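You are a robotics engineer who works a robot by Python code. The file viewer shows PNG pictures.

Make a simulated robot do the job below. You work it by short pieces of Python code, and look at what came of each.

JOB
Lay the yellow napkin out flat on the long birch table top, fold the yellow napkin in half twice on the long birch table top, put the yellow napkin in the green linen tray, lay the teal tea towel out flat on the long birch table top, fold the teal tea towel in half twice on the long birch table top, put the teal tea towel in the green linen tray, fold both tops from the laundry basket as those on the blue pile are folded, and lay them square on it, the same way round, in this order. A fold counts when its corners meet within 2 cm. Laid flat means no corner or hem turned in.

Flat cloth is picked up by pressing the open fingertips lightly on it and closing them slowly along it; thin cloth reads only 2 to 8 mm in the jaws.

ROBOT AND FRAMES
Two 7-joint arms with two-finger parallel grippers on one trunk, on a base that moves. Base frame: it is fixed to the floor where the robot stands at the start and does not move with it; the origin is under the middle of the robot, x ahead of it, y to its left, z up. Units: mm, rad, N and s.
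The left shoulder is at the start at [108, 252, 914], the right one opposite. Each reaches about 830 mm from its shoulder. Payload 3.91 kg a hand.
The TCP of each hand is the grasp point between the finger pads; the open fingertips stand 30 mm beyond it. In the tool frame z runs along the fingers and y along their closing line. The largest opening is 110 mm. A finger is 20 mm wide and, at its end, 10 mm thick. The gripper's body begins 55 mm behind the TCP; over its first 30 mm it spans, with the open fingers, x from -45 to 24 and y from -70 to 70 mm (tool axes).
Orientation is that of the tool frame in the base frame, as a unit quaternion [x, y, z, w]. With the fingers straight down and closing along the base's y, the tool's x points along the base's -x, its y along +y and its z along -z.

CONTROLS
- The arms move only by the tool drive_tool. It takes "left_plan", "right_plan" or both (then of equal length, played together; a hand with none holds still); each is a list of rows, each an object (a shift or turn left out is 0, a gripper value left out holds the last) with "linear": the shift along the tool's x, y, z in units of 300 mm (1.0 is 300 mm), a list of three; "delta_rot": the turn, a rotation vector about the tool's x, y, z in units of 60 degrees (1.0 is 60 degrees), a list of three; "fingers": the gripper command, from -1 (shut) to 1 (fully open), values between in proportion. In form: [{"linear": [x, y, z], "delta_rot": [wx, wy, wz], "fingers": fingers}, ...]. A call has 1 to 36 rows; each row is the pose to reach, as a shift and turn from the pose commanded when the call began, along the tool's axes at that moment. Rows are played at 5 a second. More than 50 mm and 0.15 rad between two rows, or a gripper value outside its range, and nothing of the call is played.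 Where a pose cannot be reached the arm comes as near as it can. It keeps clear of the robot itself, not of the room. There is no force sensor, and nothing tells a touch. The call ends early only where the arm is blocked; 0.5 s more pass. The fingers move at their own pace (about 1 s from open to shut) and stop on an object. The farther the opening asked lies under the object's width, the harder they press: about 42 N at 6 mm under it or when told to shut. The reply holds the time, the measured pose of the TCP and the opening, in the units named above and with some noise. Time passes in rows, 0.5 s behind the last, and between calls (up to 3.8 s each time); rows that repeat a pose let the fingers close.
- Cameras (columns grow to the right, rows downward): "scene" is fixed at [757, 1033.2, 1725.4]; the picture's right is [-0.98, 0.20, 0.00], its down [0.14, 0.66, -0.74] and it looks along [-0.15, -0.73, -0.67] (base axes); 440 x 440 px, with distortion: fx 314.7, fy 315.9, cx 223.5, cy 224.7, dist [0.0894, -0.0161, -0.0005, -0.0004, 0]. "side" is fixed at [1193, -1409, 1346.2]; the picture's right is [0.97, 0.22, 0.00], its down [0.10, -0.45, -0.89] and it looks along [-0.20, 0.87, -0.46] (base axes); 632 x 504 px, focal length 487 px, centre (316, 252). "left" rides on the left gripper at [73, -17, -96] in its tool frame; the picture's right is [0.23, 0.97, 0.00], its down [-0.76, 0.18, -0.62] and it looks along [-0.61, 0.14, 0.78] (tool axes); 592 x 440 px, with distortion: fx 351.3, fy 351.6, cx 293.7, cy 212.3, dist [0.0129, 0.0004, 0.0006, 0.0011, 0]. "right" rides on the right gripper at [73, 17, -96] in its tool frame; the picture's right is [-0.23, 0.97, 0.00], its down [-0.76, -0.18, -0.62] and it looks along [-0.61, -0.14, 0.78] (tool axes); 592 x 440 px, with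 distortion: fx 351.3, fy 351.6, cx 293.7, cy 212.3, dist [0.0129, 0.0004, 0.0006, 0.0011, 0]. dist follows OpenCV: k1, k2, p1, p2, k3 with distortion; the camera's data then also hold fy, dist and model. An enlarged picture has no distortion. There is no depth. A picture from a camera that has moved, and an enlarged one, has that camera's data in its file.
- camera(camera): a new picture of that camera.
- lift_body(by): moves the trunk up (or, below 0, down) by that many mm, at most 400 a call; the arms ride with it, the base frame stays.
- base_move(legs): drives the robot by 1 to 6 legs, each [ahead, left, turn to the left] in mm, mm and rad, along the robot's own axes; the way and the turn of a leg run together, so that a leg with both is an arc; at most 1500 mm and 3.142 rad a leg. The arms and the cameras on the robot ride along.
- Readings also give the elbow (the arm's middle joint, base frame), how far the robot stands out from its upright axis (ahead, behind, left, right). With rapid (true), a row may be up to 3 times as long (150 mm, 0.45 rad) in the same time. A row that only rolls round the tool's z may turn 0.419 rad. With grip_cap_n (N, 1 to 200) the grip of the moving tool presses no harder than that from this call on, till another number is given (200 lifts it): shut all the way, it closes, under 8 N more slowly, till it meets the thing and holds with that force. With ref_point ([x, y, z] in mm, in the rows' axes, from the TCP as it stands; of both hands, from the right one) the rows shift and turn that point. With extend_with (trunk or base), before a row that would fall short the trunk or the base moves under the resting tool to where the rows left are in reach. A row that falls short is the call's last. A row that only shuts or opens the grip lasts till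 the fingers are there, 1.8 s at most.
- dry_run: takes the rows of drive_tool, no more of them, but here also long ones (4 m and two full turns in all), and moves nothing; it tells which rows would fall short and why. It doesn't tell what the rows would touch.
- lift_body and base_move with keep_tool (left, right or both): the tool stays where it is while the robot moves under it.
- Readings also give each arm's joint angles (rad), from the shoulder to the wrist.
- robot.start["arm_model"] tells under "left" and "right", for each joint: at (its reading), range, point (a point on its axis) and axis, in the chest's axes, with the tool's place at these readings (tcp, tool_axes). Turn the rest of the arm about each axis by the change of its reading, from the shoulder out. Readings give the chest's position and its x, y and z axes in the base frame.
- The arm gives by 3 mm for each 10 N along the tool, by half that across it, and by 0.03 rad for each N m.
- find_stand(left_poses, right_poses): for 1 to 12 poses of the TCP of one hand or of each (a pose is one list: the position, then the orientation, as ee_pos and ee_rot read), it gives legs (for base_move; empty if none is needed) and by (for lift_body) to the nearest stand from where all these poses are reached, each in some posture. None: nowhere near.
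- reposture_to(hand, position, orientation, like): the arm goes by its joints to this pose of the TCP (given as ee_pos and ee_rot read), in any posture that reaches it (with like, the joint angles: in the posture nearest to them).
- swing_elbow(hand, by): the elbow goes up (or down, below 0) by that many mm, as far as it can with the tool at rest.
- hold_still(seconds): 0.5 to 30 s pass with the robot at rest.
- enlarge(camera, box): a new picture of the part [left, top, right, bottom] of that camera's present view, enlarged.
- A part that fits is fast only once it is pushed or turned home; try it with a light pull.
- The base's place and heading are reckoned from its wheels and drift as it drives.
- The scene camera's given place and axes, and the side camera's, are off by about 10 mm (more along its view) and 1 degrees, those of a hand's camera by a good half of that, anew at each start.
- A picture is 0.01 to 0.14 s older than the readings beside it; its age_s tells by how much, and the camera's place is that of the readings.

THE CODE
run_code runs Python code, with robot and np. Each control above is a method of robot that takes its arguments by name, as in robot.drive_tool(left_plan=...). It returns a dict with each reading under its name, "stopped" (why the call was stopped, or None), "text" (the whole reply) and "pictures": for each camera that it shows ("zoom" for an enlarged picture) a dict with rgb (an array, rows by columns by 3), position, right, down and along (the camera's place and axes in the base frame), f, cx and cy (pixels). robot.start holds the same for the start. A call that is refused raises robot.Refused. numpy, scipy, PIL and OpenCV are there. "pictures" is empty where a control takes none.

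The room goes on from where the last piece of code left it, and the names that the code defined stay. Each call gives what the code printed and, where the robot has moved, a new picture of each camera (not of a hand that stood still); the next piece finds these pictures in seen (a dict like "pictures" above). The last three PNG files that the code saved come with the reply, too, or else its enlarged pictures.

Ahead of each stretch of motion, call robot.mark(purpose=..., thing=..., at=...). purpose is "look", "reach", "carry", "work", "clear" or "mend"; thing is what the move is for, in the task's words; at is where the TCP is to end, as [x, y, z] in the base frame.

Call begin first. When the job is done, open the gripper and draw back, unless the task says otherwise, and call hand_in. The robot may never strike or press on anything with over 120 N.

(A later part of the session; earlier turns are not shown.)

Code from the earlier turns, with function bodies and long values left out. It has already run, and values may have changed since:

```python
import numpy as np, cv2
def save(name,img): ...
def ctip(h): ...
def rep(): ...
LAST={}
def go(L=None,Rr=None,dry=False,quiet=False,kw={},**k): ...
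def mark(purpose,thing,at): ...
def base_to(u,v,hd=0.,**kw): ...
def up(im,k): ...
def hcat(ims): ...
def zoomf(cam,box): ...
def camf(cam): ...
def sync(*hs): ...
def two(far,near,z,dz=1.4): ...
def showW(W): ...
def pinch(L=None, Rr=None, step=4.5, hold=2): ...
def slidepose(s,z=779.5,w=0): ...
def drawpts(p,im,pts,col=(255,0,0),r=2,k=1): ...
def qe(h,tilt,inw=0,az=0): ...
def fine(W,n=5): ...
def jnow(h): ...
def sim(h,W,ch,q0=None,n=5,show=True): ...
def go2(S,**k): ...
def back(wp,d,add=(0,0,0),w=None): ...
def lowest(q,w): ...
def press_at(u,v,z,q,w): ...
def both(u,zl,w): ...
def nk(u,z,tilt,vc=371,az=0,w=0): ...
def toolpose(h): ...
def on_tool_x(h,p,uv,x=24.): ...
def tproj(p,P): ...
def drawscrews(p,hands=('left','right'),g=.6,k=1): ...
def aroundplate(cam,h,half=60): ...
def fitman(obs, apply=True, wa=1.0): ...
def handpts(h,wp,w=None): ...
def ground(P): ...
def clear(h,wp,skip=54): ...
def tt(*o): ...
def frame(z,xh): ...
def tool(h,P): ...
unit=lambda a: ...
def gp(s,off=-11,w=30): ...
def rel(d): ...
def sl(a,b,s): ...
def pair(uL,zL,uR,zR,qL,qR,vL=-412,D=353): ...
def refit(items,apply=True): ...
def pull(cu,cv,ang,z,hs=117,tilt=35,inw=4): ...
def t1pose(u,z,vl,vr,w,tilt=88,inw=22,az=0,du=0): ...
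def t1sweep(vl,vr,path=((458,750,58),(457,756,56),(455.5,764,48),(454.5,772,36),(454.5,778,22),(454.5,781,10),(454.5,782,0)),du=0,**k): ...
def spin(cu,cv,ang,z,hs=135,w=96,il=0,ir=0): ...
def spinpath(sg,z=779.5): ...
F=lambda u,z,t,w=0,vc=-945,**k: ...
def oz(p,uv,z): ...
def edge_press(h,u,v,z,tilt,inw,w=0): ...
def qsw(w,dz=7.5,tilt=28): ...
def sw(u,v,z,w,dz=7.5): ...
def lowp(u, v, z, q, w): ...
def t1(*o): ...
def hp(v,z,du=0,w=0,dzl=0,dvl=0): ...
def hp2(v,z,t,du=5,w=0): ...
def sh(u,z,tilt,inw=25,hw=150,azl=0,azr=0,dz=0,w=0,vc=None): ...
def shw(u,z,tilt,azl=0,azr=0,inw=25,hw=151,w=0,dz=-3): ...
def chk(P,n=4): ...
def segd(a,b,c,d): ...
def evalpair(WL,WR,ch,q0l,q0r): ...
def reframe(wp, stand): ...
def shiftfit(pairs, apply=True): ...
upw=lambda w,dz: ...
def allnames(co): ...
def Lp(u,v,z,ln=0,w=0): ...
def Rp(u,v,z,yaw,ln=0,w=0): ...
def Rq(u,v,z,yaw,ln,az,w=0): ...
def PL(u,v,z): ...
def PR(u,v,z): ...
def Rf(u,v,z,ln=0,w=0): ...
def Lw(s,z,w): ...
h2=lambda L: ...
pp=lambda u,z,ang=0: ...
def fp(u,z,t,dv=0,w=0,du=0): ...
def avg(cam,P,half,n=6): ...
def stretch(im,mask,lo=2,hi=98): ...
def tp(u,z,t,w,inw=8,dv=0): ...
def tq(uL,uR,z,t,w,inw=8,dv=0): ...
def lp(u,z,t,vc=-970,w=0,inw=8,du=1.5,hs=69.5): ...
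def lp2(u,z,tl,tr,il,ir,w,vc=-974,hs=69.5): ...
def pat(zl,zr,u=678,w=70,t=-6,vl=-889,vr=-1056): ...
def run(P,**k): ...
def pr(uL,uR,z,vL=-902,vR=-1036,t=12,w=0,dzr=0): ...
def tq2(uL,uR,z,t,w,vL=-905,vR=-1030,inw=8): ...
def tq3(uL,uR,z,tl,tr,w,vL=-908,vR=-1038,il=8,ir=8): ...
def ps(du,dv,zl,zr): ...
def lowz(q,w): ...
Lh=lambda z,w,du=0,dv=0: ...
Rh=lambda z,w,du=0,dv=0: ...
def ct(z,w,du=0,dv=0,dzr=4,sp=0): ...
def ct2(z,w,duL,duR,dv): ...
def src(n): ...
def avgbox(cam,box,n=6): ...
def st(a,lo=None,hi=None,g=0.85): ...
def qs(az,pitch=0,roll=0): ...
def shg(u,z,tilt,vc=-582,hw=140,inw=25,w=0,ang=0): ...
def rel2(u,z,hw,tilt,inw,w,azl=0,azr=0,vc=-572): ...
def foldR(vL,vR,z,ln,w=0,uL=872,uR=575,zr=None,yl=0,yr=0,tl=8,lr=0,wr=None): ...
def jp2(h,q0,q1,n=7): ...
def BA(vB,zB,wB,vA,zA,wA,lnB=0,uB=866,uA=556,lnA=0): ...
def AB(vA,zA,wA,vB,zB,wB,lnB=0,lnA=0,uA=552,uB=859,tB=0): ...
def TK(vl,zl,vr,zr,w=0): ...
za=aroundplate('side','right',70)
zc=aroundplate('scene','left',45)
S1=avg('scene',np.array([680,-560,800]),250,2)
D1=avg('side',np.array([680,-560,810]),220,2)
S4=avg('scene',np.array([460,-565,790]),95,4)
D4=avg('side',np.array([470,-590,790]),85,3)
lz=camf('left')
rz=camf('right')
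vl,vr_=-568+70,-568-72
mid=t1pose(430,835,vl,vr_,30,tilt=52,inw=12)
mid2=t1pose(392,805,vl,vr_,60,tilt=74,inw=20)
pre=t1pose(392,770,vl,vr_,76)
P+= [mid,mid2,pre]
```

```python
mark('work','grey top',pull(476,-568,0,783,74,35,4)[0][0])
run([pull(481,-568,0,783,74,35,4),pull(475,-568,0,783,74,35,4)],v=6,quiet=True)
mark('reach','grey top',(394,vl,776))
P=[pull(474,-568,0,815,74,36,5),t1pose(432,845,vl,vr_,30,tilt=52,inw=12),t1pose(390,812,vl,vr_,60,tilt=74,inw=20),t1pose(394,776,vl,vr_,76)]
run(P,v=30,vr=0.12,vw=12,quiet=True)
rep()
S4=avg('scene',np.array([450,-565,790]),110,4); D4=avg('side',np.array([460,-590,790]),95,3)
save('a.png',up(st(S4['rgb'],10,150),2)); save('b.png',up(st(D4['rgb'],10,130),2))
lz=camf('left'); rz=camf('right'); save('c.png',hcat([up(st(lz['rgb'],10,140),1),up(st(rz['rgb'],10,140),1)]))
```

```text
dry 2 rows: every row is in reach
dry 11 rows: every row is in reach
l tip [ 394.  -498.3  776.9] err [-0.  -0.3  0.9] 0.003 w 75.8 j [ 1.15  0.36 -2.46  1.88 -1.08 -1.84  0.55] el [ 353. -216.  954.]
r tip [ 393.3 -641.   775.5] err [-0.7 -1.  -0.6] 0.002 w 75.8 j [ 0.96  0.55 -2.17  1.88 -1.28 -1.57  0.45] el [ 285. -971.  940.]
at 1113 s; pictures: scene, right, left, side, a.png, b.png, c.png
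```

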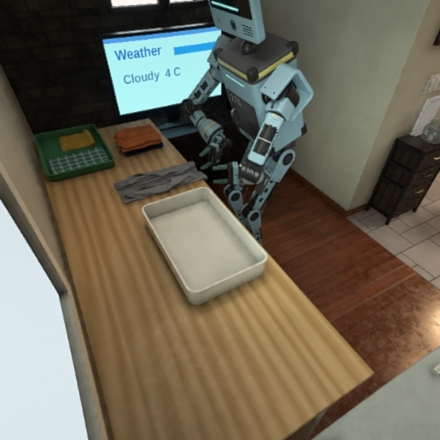

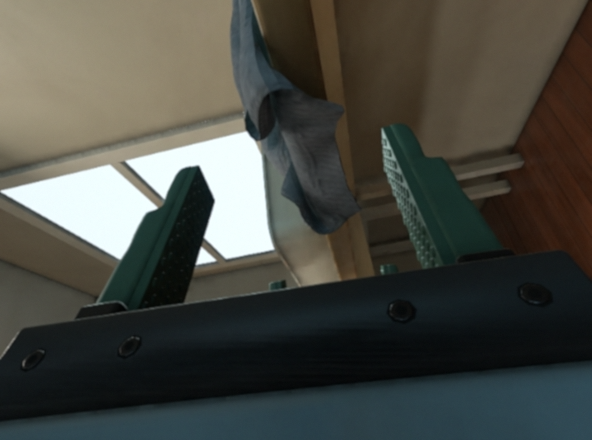

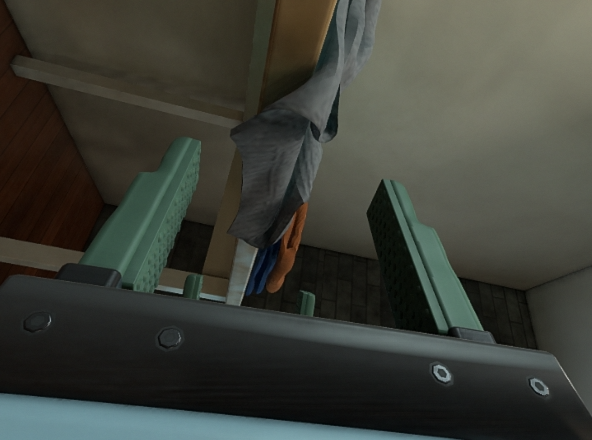

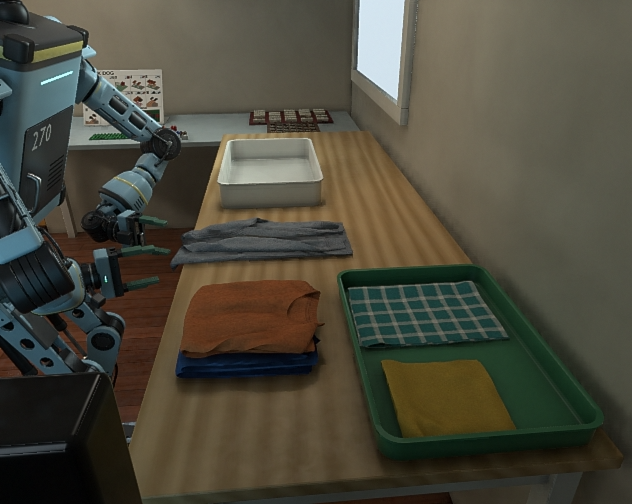

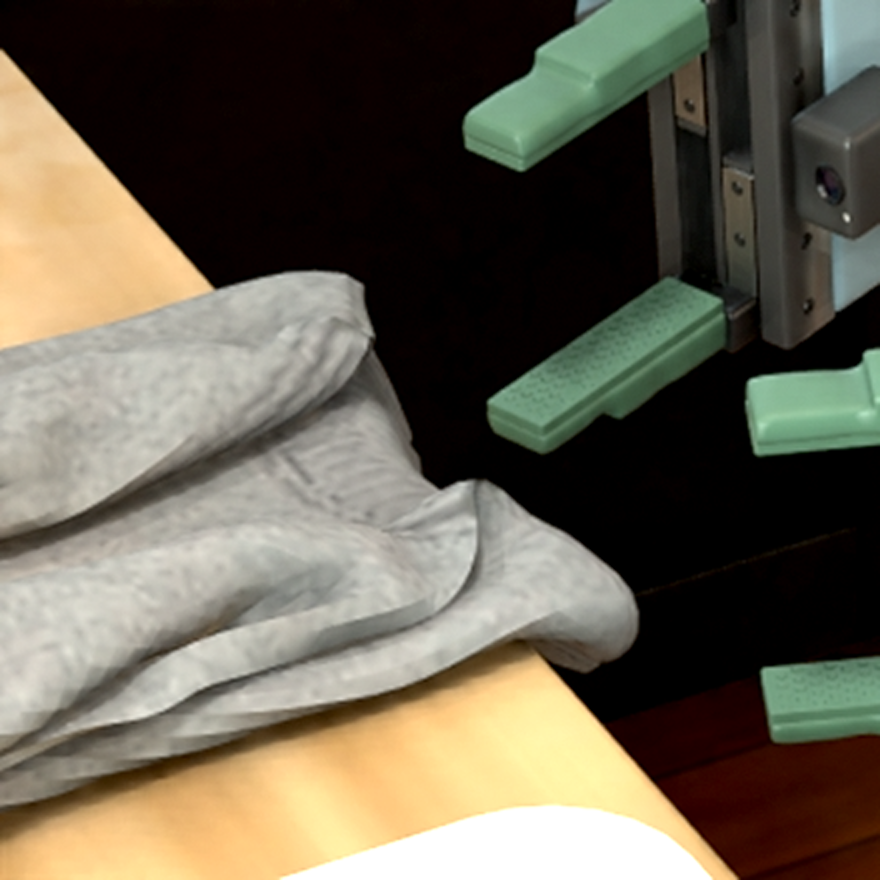

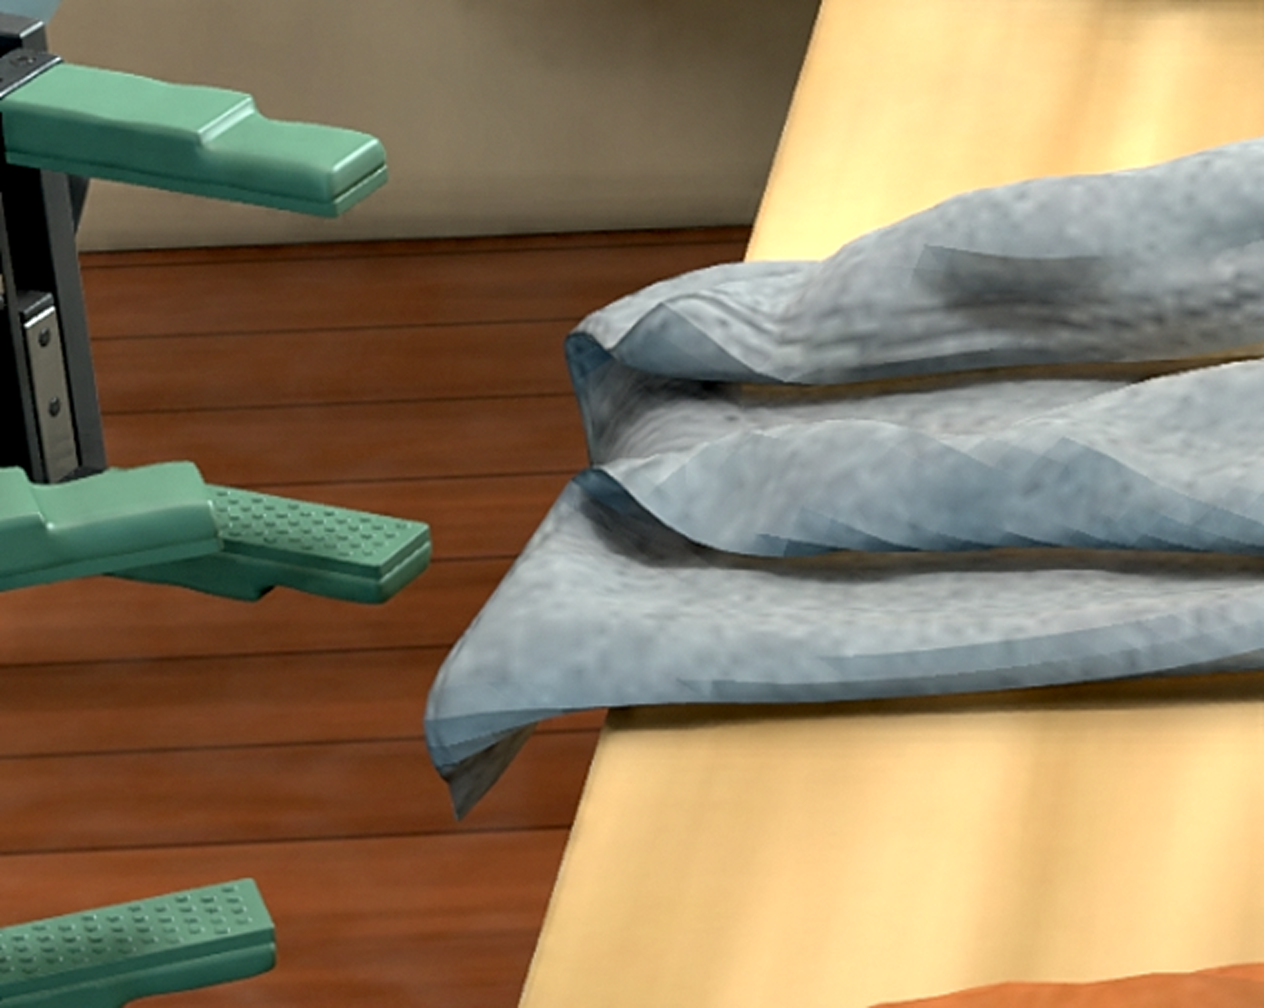

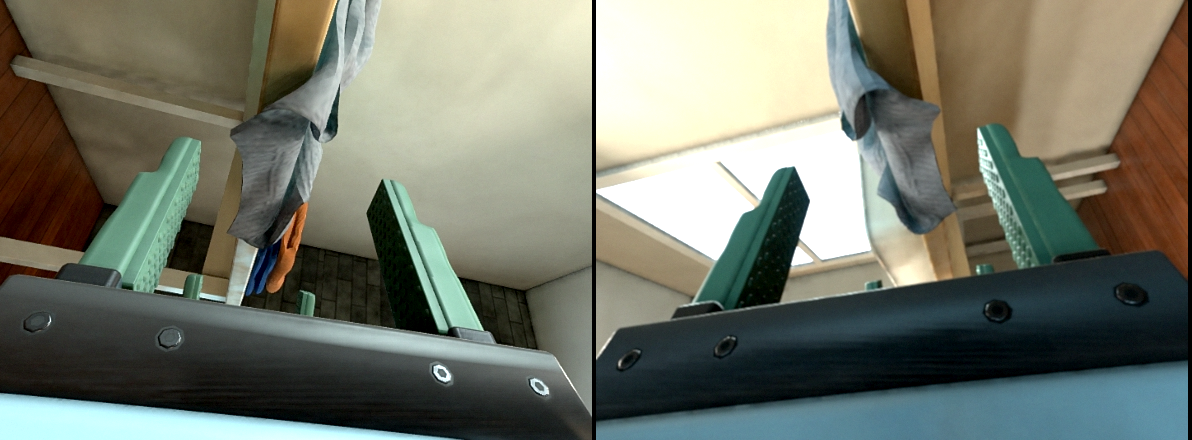

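```python
print('L collar tip',t1((lz,231,131),(rz,361,208)),'R collar tip',t1((lz,227,233),(rz,342,107)))
print('R corner',tt((D4,428,735),(rz,2*290,2*92)), tt((D4,428,720),(S4,358,280)), tt((lz,2*262,2*247),(D4,430,745)))
print('L corner',tt((S4,637,625),(D4,568,340)), tt((rz,2*322,2*234),(S4,630,645)))
print('R sh pt',tt((S4,372,335),(D4,585,470)),'L sh pt',tt((S4,474,481),(D4,663,305)))
lz2=zoomf('left',[190,60,380,201]); rz2=zoomf('right',[200,50,390,191])
save('a.png',up(st(lz2['rgb'],10,140),2)); save('b.png',up(st(rz2['rgb'],10,140),2))
```

```text
L collar tip (array([ 435.8, -521.4,  743.7]), array([0.6, 0.6])) R collar tip (array([ 429.4, -634.6,  748.6]), array([0.2, 0.2]))
R corner (array([ 430.5, -648.8,  772.4]), array([2.1, 2.1])) (array([ 431.2, -654.2,  780.9]), array([0.6, 0.6])) (array([ 433.7, -660.1,  779.3]), array([1.1, 1.1]))
L corner (array([ 433.1, -488.7,  776.3]), array([2., 2.])) (array([ 442.4, -477.6,  778.8]), array([0., 0.]))
R sh pt (array([ 453.1, -598. ,  802.1]), array([0.8, 0.8])) L sh pt (array([ 458.7, -527.4,  802.2]), array([0.1, 0.1]))
at 1113 s; pictures: a.png, b.png
```

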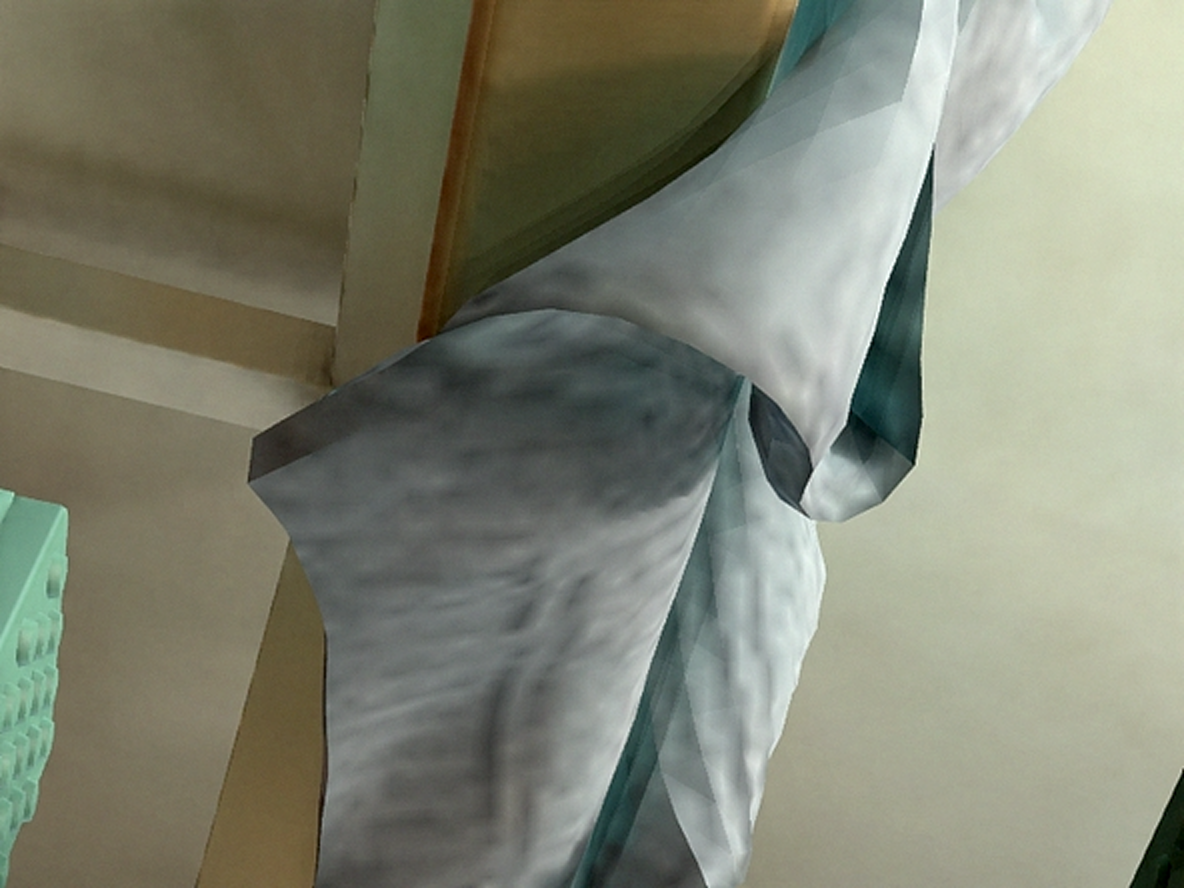

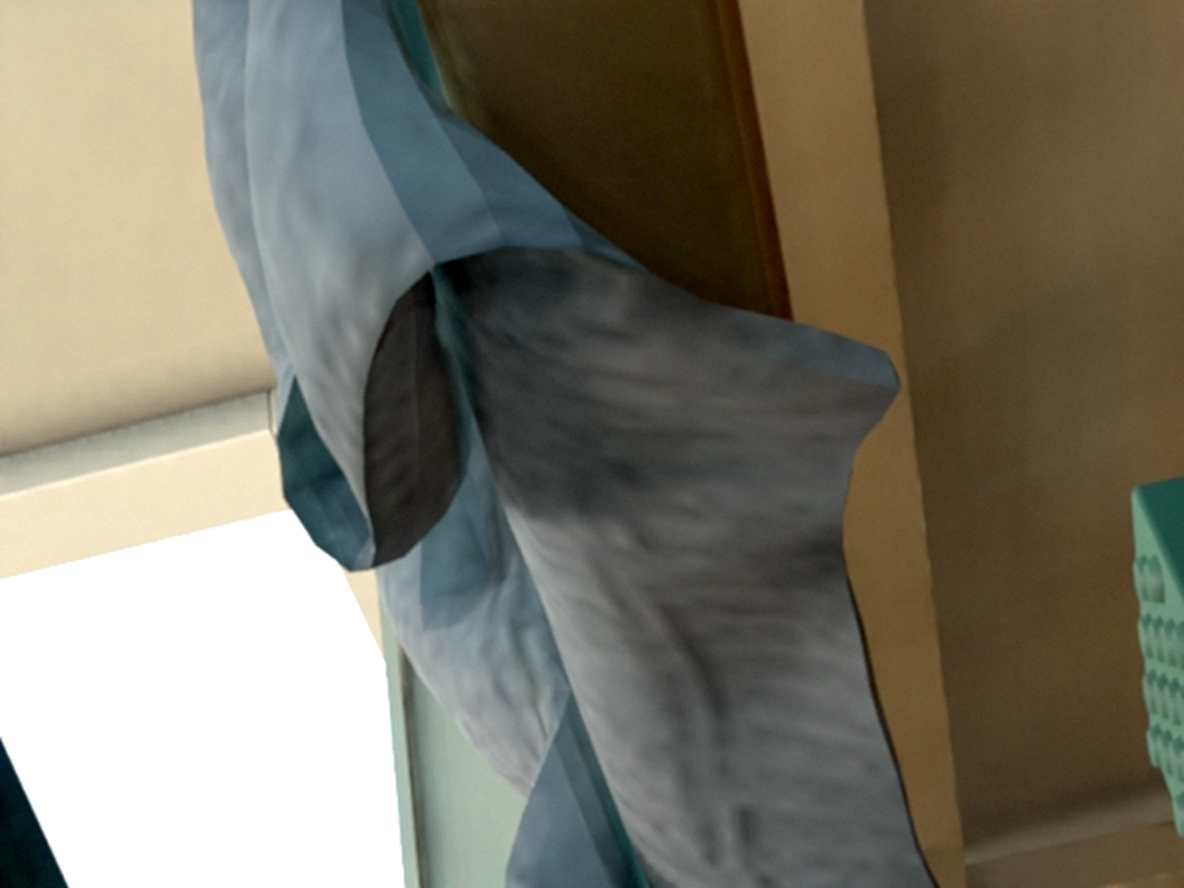

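```python
vl,vr_=-500,-638
P=t1sweep(vl,vr_,path=((425,735,78),(452,736,77),(453.5,746,67),(453.5,756,56),(453.5,764,48),(453.5,772,36),(453.5,778,22),(453.5,781,10),(453.5,782,0),(453.5,782,0)),du=1.5)
mark('reach','grey top',P[-1][0][0])
run(P,v=16,vw=8,quiet=True)
rep()
S4=avg('scene',np.array([450,-565,790]),110,2); D4=avg('side',np.array([460,-590,790]),95,2)
save('a.png',up(st(S4['rgb'],10,150),2)); save('b.png',up(st(D4['rgb'],10,130),2))
lz=camf('left'); rz=camf('right'); save('c.png',hcat([up(st(lz['rgb'],10,140),1),up(st(rz['rgb'],10,140),1)]))
```

```text
dry 15 rows: every row is in reach
l tip [ 456.1 -500.8  782.2] err [ 1.1 -0.9  0.3] 0.006 w 3.9 j [ 1.09  0.52 -2.16  1.85 -1.14 -1.53  0.5 ] el [ 328. -174.  958.]
r tip [ 452.4 -638.1  782.7] err [ 0.4 -0.1  0.4] 0.008 w 4.1 j [ 1.05  0.55 -2.11  1.85 -1.2  -1.46  0.5 ] el [ 304. -973.  956.]
at 1117 s; pictures: scene, right, left, side, a.png, b.png, c.png
```

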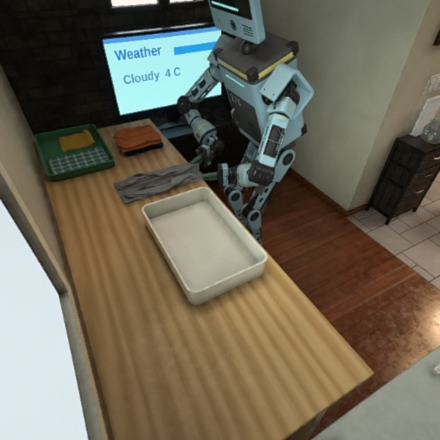

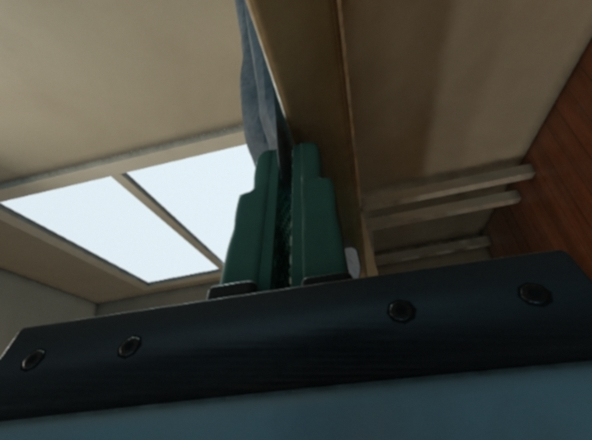

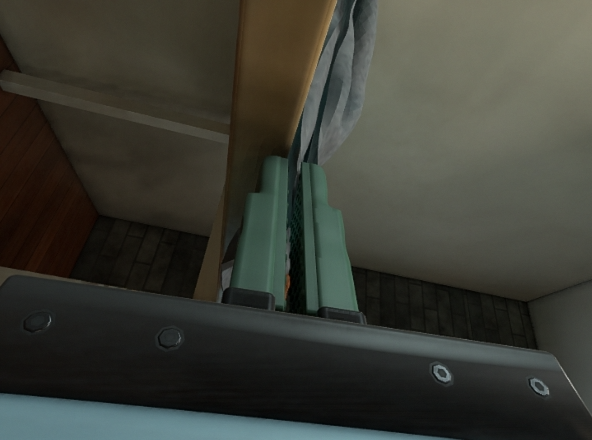

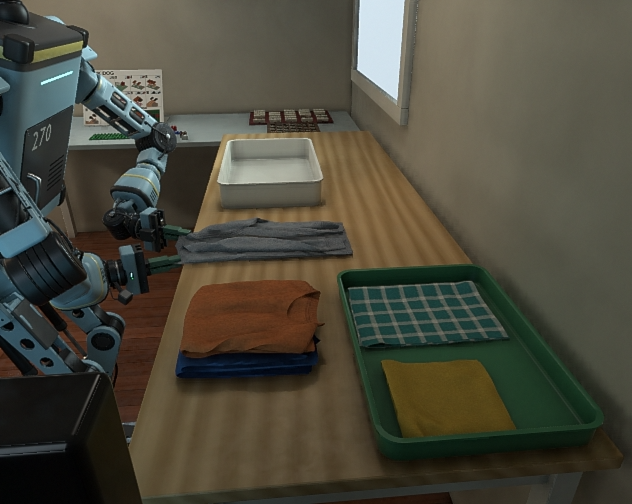

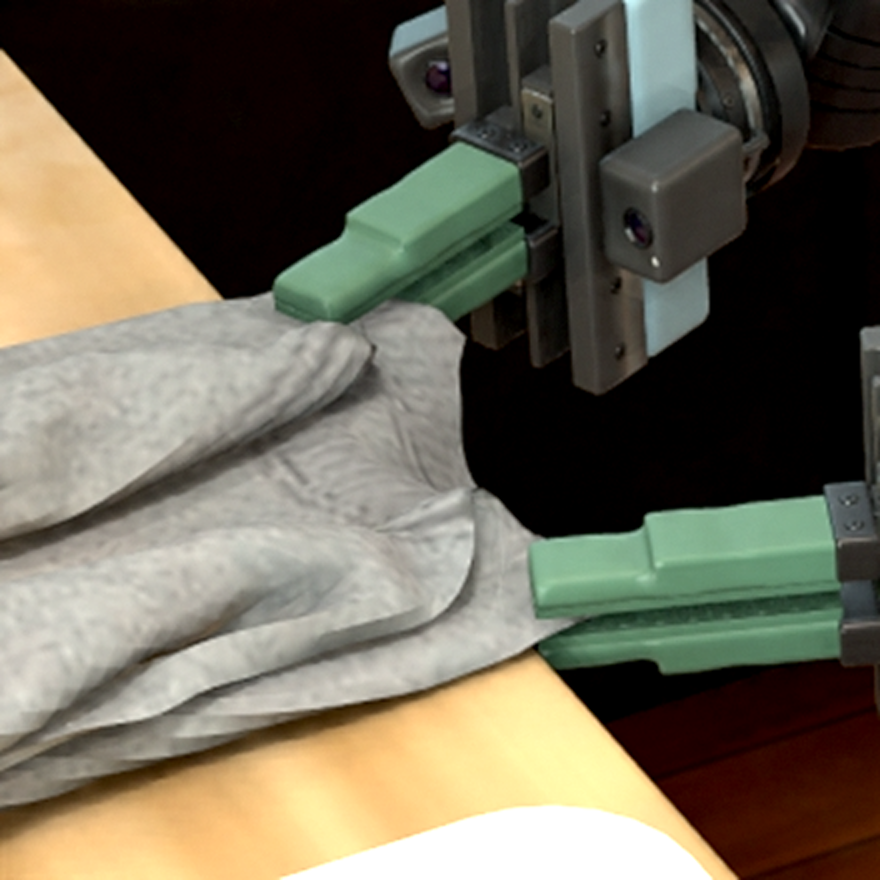

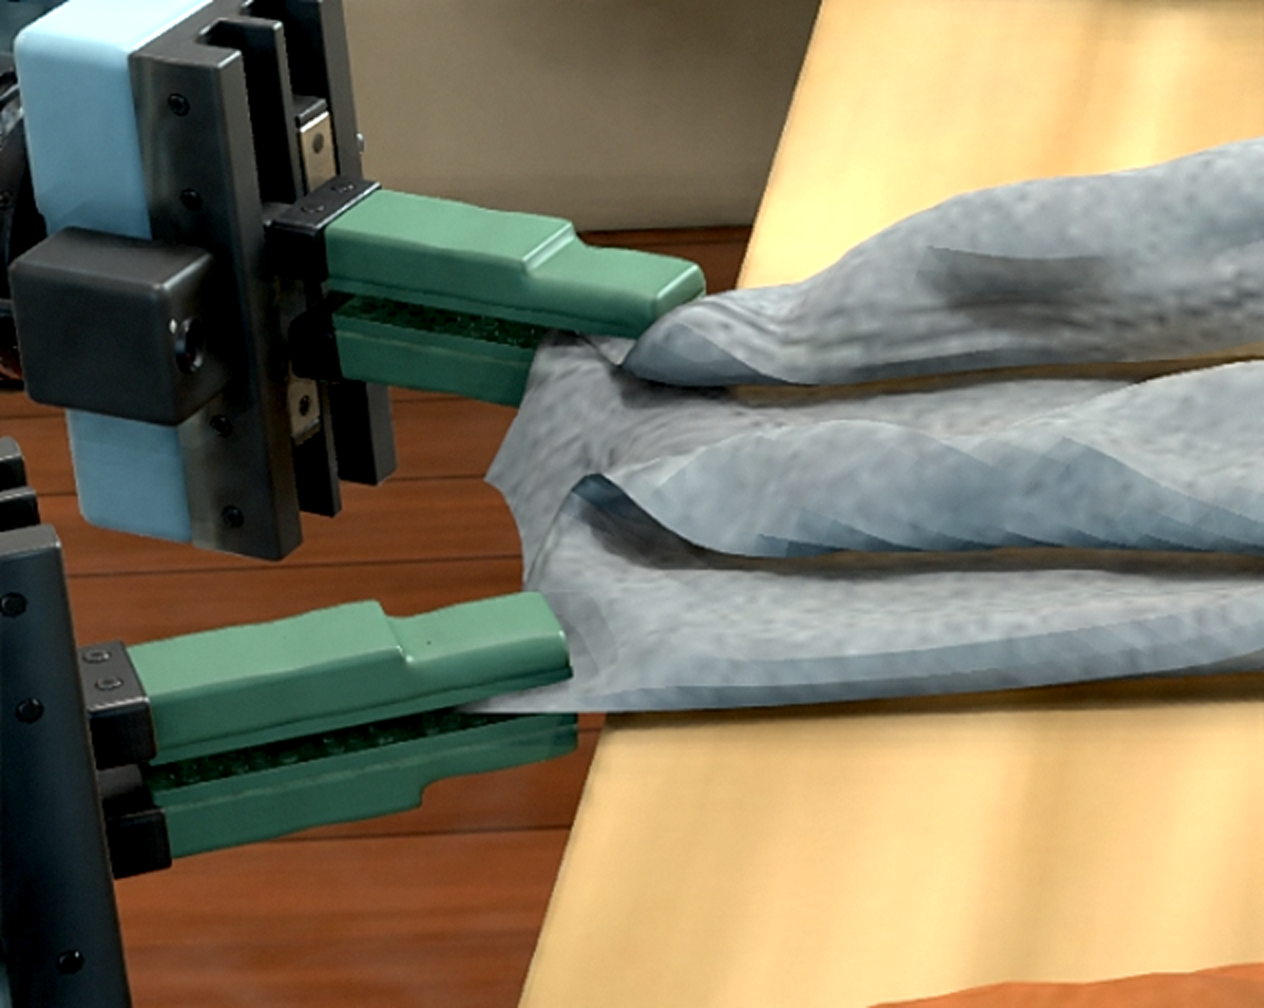

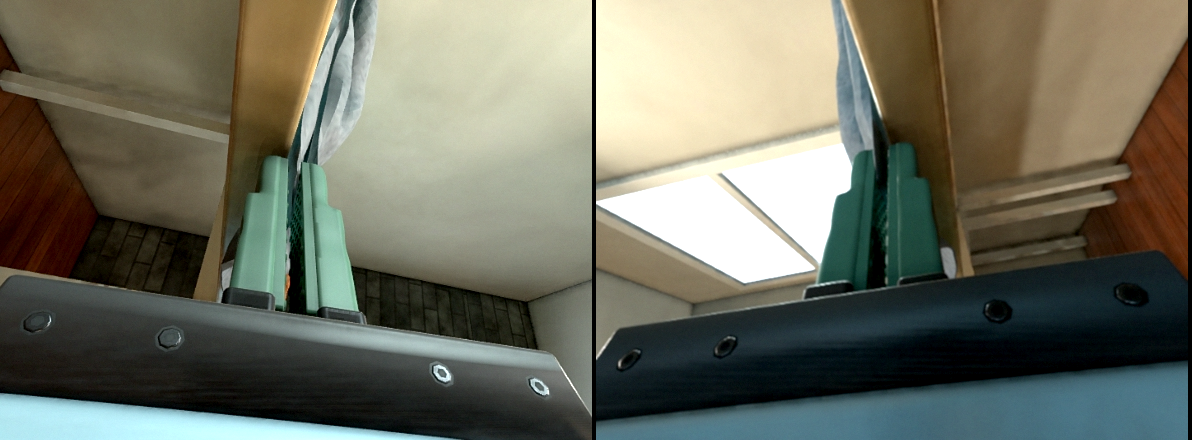

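```python
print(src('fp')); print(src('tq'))
def FP(u,z,t,w=0,dv=0,inw=22,du=1.5,sp=0): return t1pose(u,z,vl+dv+sp,vr_+dv-sp,w,tilt=t,inw=inw,du=du)
P=[FP(453,800,85),FP(468,845,62),FP(486,900,38),FP(492,943,16),FP(545,965,4),FP(603,974,-4)]
print(chk(P))
r=go(L=[p[0] for p in P],Rr=[p[1] for p in P],dry=True,v=20,vr=0.12)
```

```text
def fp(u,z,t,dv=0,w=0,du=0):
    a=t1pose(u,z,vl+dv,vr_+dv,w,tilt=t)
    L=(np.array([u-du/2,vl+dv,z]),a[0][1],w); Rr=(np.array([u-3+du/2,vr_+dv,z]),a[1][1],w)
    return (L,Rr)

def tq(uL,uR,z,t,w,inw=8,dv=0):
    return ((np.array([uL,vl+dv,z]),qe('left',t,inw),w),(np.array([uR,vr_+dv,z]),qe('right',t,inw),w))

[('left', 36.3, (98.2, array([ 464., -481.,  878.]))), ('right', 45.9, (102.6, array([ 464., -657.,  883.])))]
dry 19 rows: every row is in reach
at 1117 s; pictures: scene, side
```

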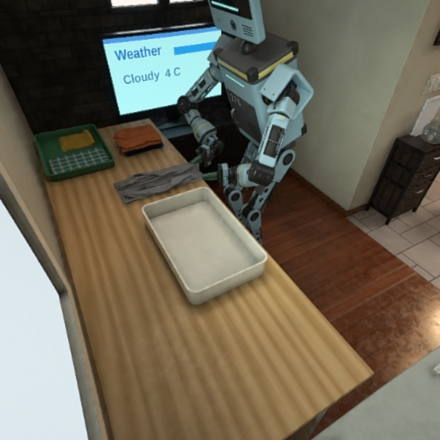

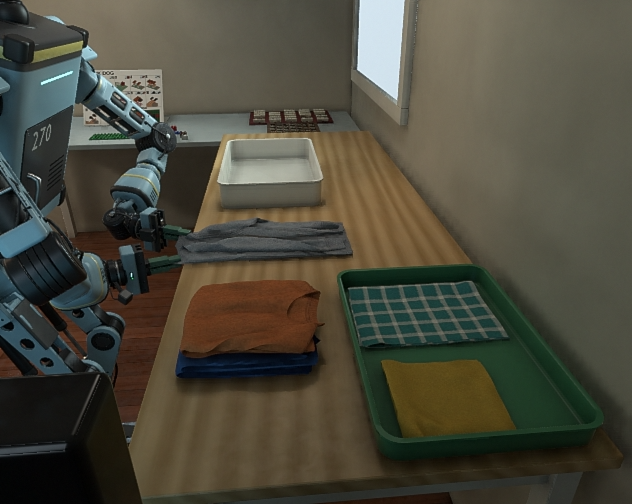

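```python
mark('work','grey top',P[-1][0][0])
run(P,v=20,vr=0.12,quiet=True)
rep()
S1=avg('scene',np.array([700,-560,850]),230,2); D1=avg('side',np.array([700,-560,860]),200,2)
save('b.png',up(st(S1['rgb'],20,170),2)); save('c.png',up(st(D1['rgb'],20,140),2))
```

```text
dry 19 rows: every row is in reach
l tip [ 604.2 -499.   973.7] err [-0.4  1.  -0.3] 0.004 w 3.9 j [ 1.88  0.56 -1.57  1.6   1.79 -1.25 -0.55] el [ 437. -166. 1183.]
r tip [ 602.1 -638.3  973.6] err [ 0.5 -0.3 -0.3] 0.006 w 4.1 j [ 1.86  0.54 -1.53  1.57  1.78 -1.29 -0.58] el [ 429. -964. 1176.]
at 1122 s; pictures: scene, right, left, side, b.png, c.png
```

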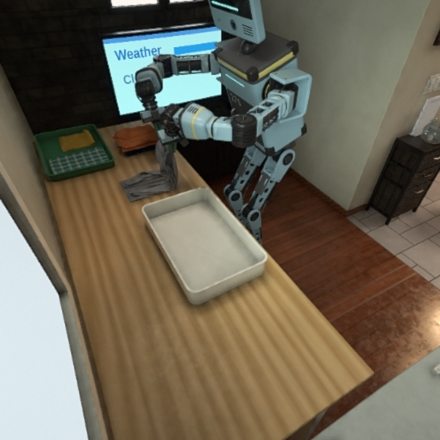

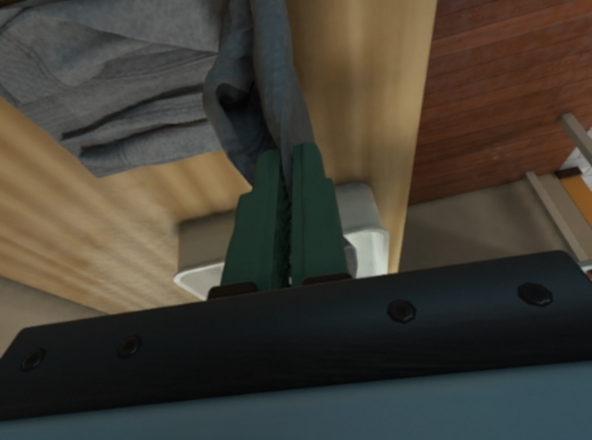

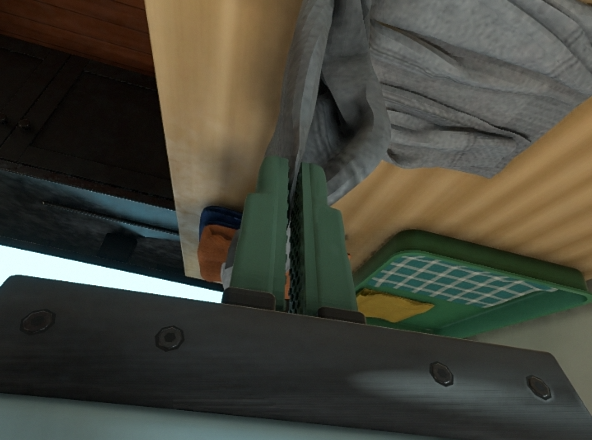

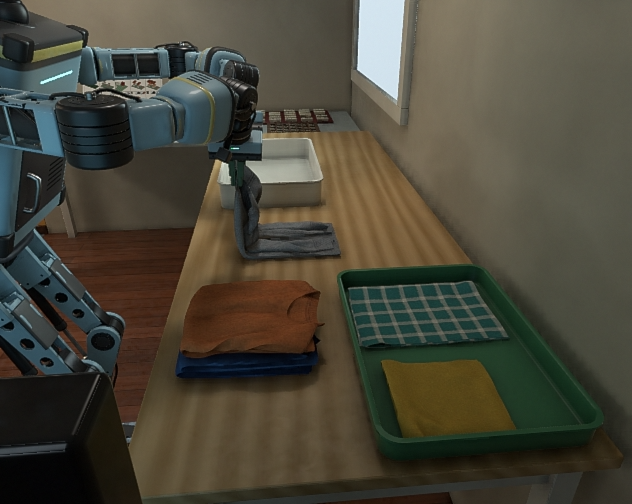

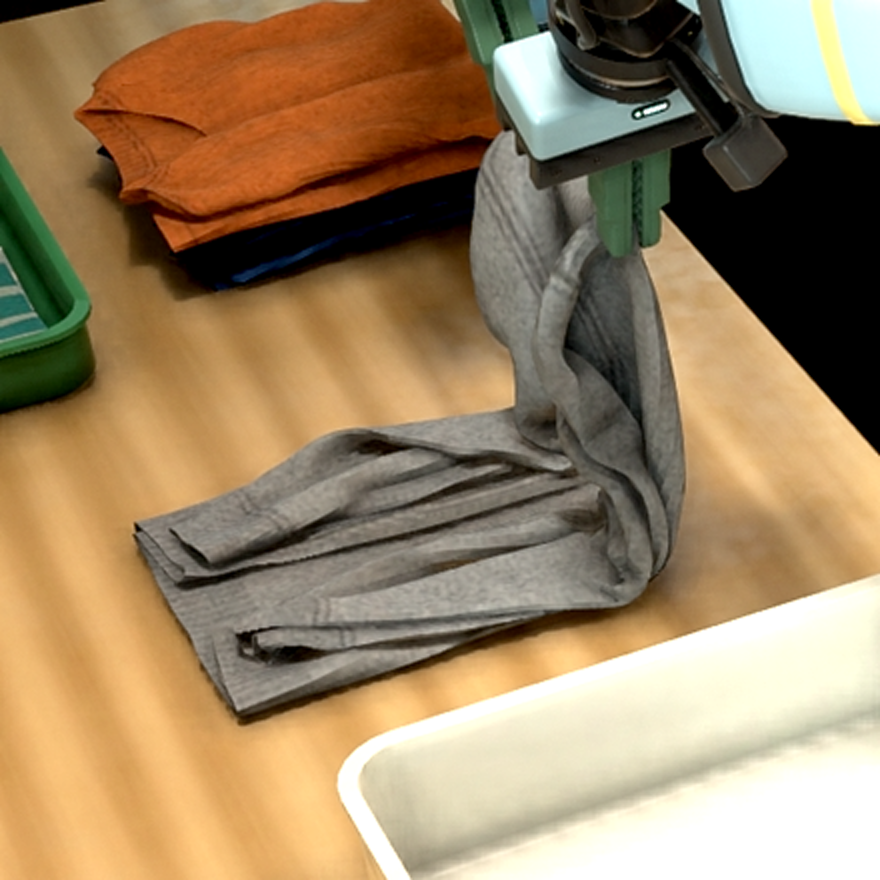

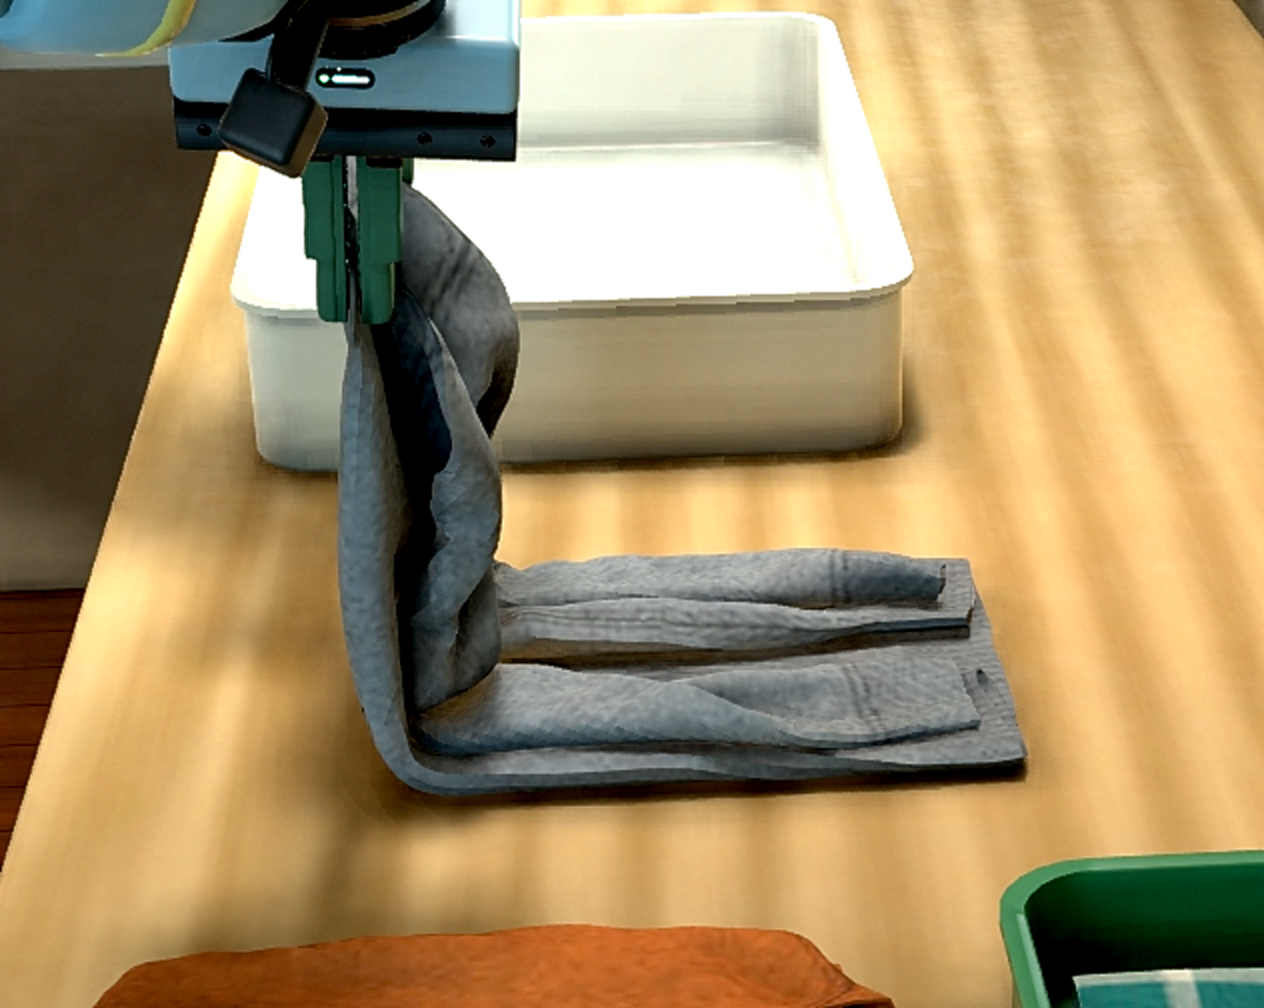

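```python
print('hem',tt((S1,238,715),(D1,967,560)),tt((S1,134,525),(D1,1026,755)))
print('L sleeve',tt((S1,540,330),(D1,517,335)),'R sleeve',tt((S1,473,260),(D1,498,480)))
mark('work','grey top',ctip('left'))
r=base_to(285,-568,0,keep_tool='both'); LAST['r']=r
rep()
za=aroundplate('side','right',70); zc=aroundplate('scene','left',45)
save('a.png',drawscrews(za,k=2)); save('b.png',drawscrews(zc,k=2))
```

```text
hem (array([ 845.7, -469.1,  789. ]), array([0., 0.])) (array([ 845.6, -652.3,  788.5]), array([0.5, 0.5]))
L sleeve (array([ 653.4, -521.3,  919.9]), array([4.1, 4.1])) R sleeve (array([ 648.2, -630.5,  902.6]), array([1.9, 1.9]))
base (array([ 283.92773052, -569.3964812 ]), np.float64(0.0037912279815551786)) None
l tip [ 602.5 -497.4  972.7] err [0. 0. 0.] 0.000 w 3.9 j [ 1.91  0.77 -1.61  2.36  1.58 -1.15  0.04] el [ 594. -107. 1185.]
r tip [ 600.7 -638.4  974.2] err [0. 0. 0.] 0.000 w 4.1 j [ 1.9   0.76 -1.6   2.37  1.58 -1.17  0.02] el [  600. -1029.  1184.]
at 1126 s; pictures: scene, side, a.png, b.png
```

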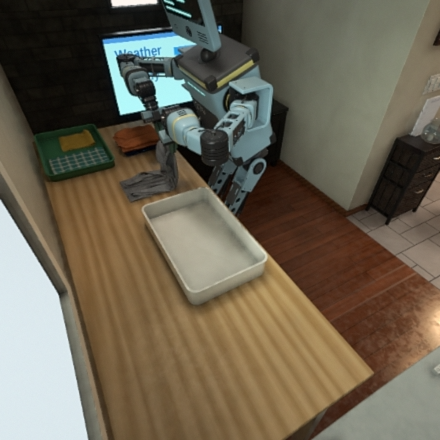

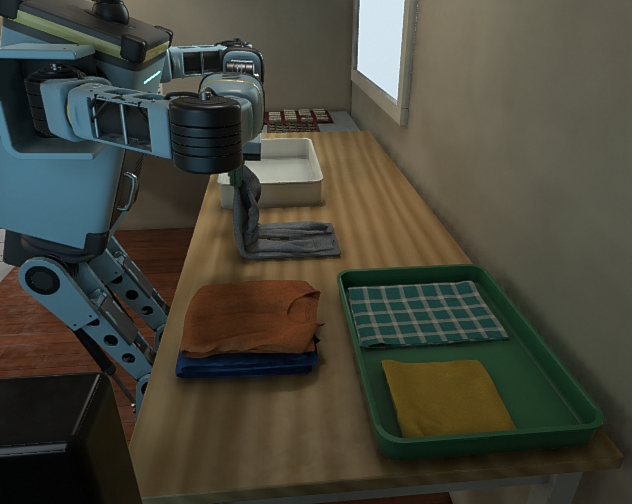

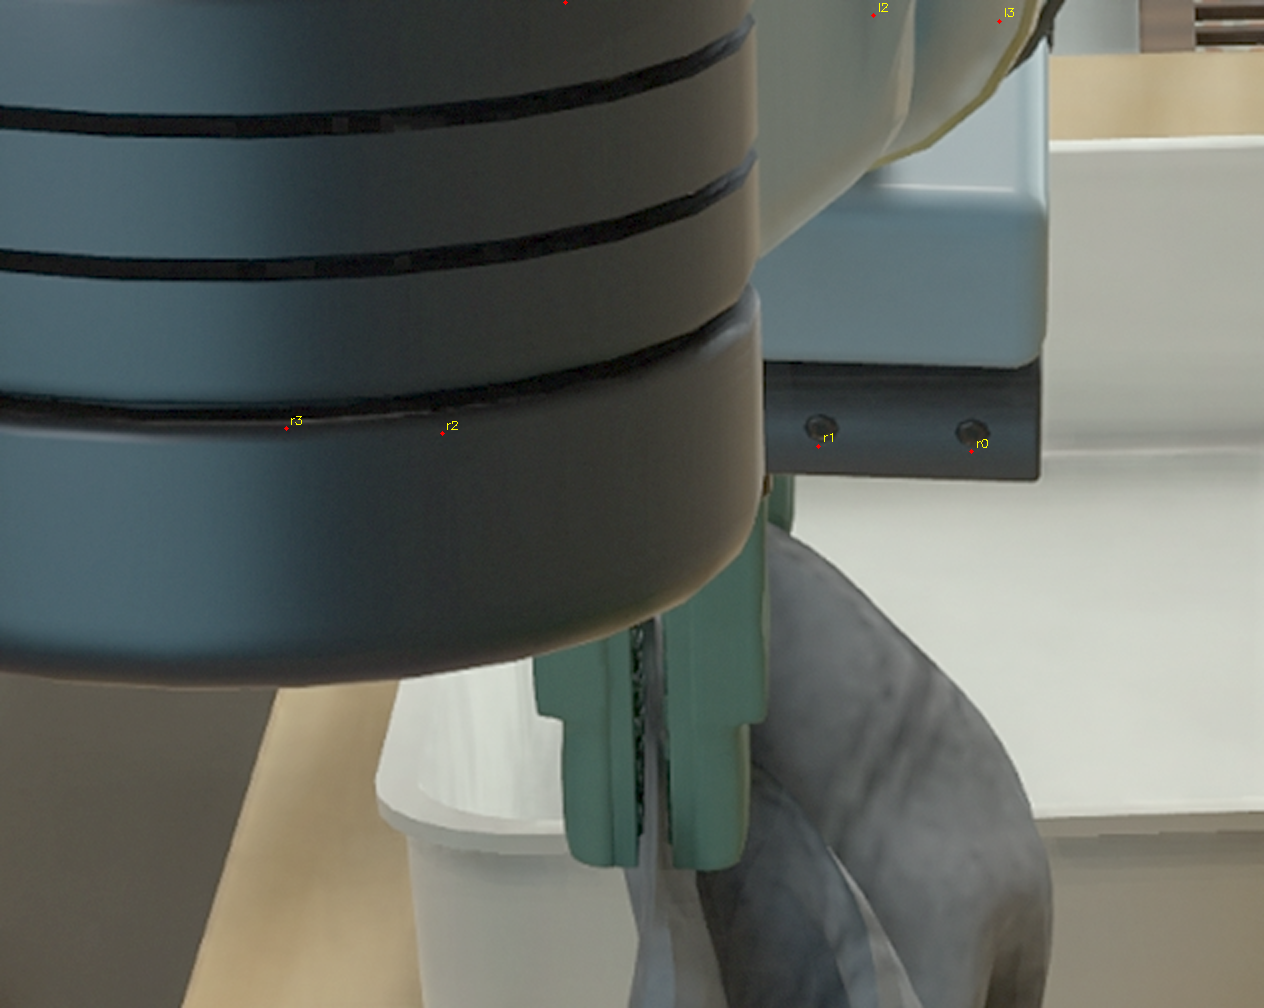

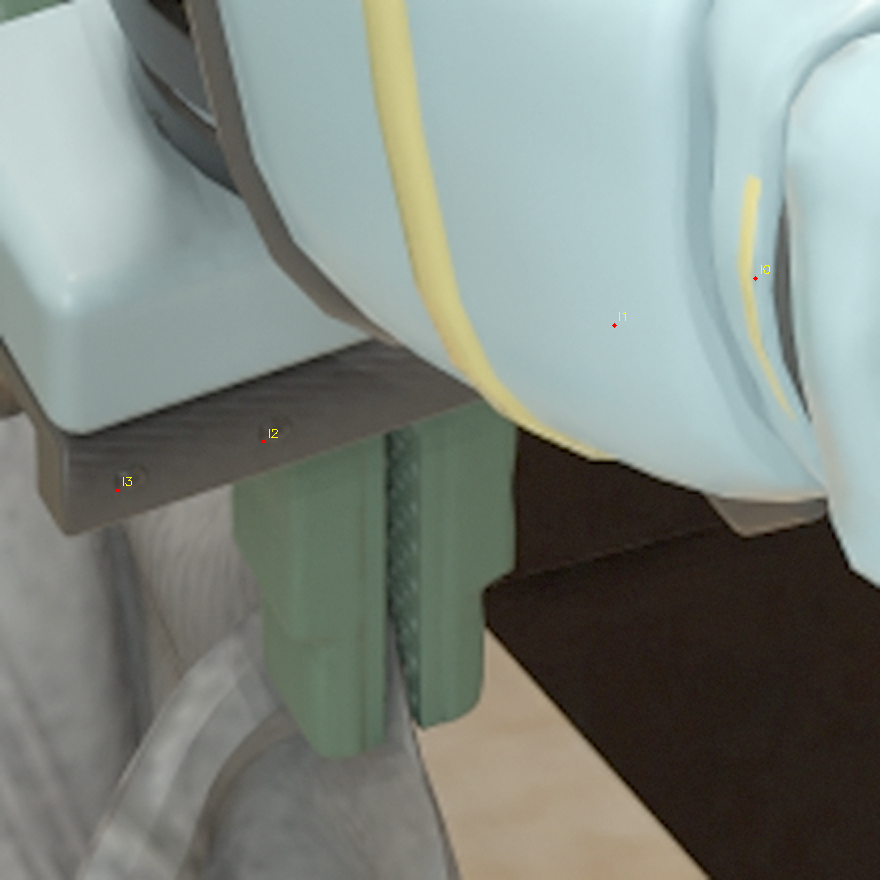

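```python
sync('left','right')
P=[FP(655,970,-7,dv=2,du=1),FP(705,945,-10,dv=4,du=1),FP(756,900,-14,dv=6,du=1),FP(800,858,-16,dv=8,du=1),FP(820,836,-16,dv=8,du=1)]
print(chk(P))
mark('work','grey top',P[-1][0][0])
run(P,v=18,quiet=True)
rep()
S1=avg('scene',np.array([730,-560,810]),170,2); D1=avg('side',np.array([730,-560,820]),150,2)
save('b.png',up(st(S1['rgb'],20,170),2)); save('c.png',up(st(D1['rgb'],20,140),2))
```

```text
[('left', 49.3, (70.0, array([ 842., -473.,  850.]))), ('right', 49.3, (70.0, array([ 840., -649.,  850.])))]
dry 17 rows: every row is in reach
l tip [ 820.9 -493.2  837.8] err [-0.2 -1.2  1.9] 0.004 w 3.9 j [ 1.66  0.37 -1.6   1.12  1.88 -1.29 -0.87] el [ 644. -221. 1109.]
r tip [ 818.7 -628.3  835.3] err [-0.4  1.6 -0.7] 0.005 w 4.1 j [ 1.64  0.35 -1.58  1.13  1.85 -1.29 -0.83] el [ 647. -907. 1100.]
at 1130 s; pictures: scene, right, left, side, b.png, c.png
```

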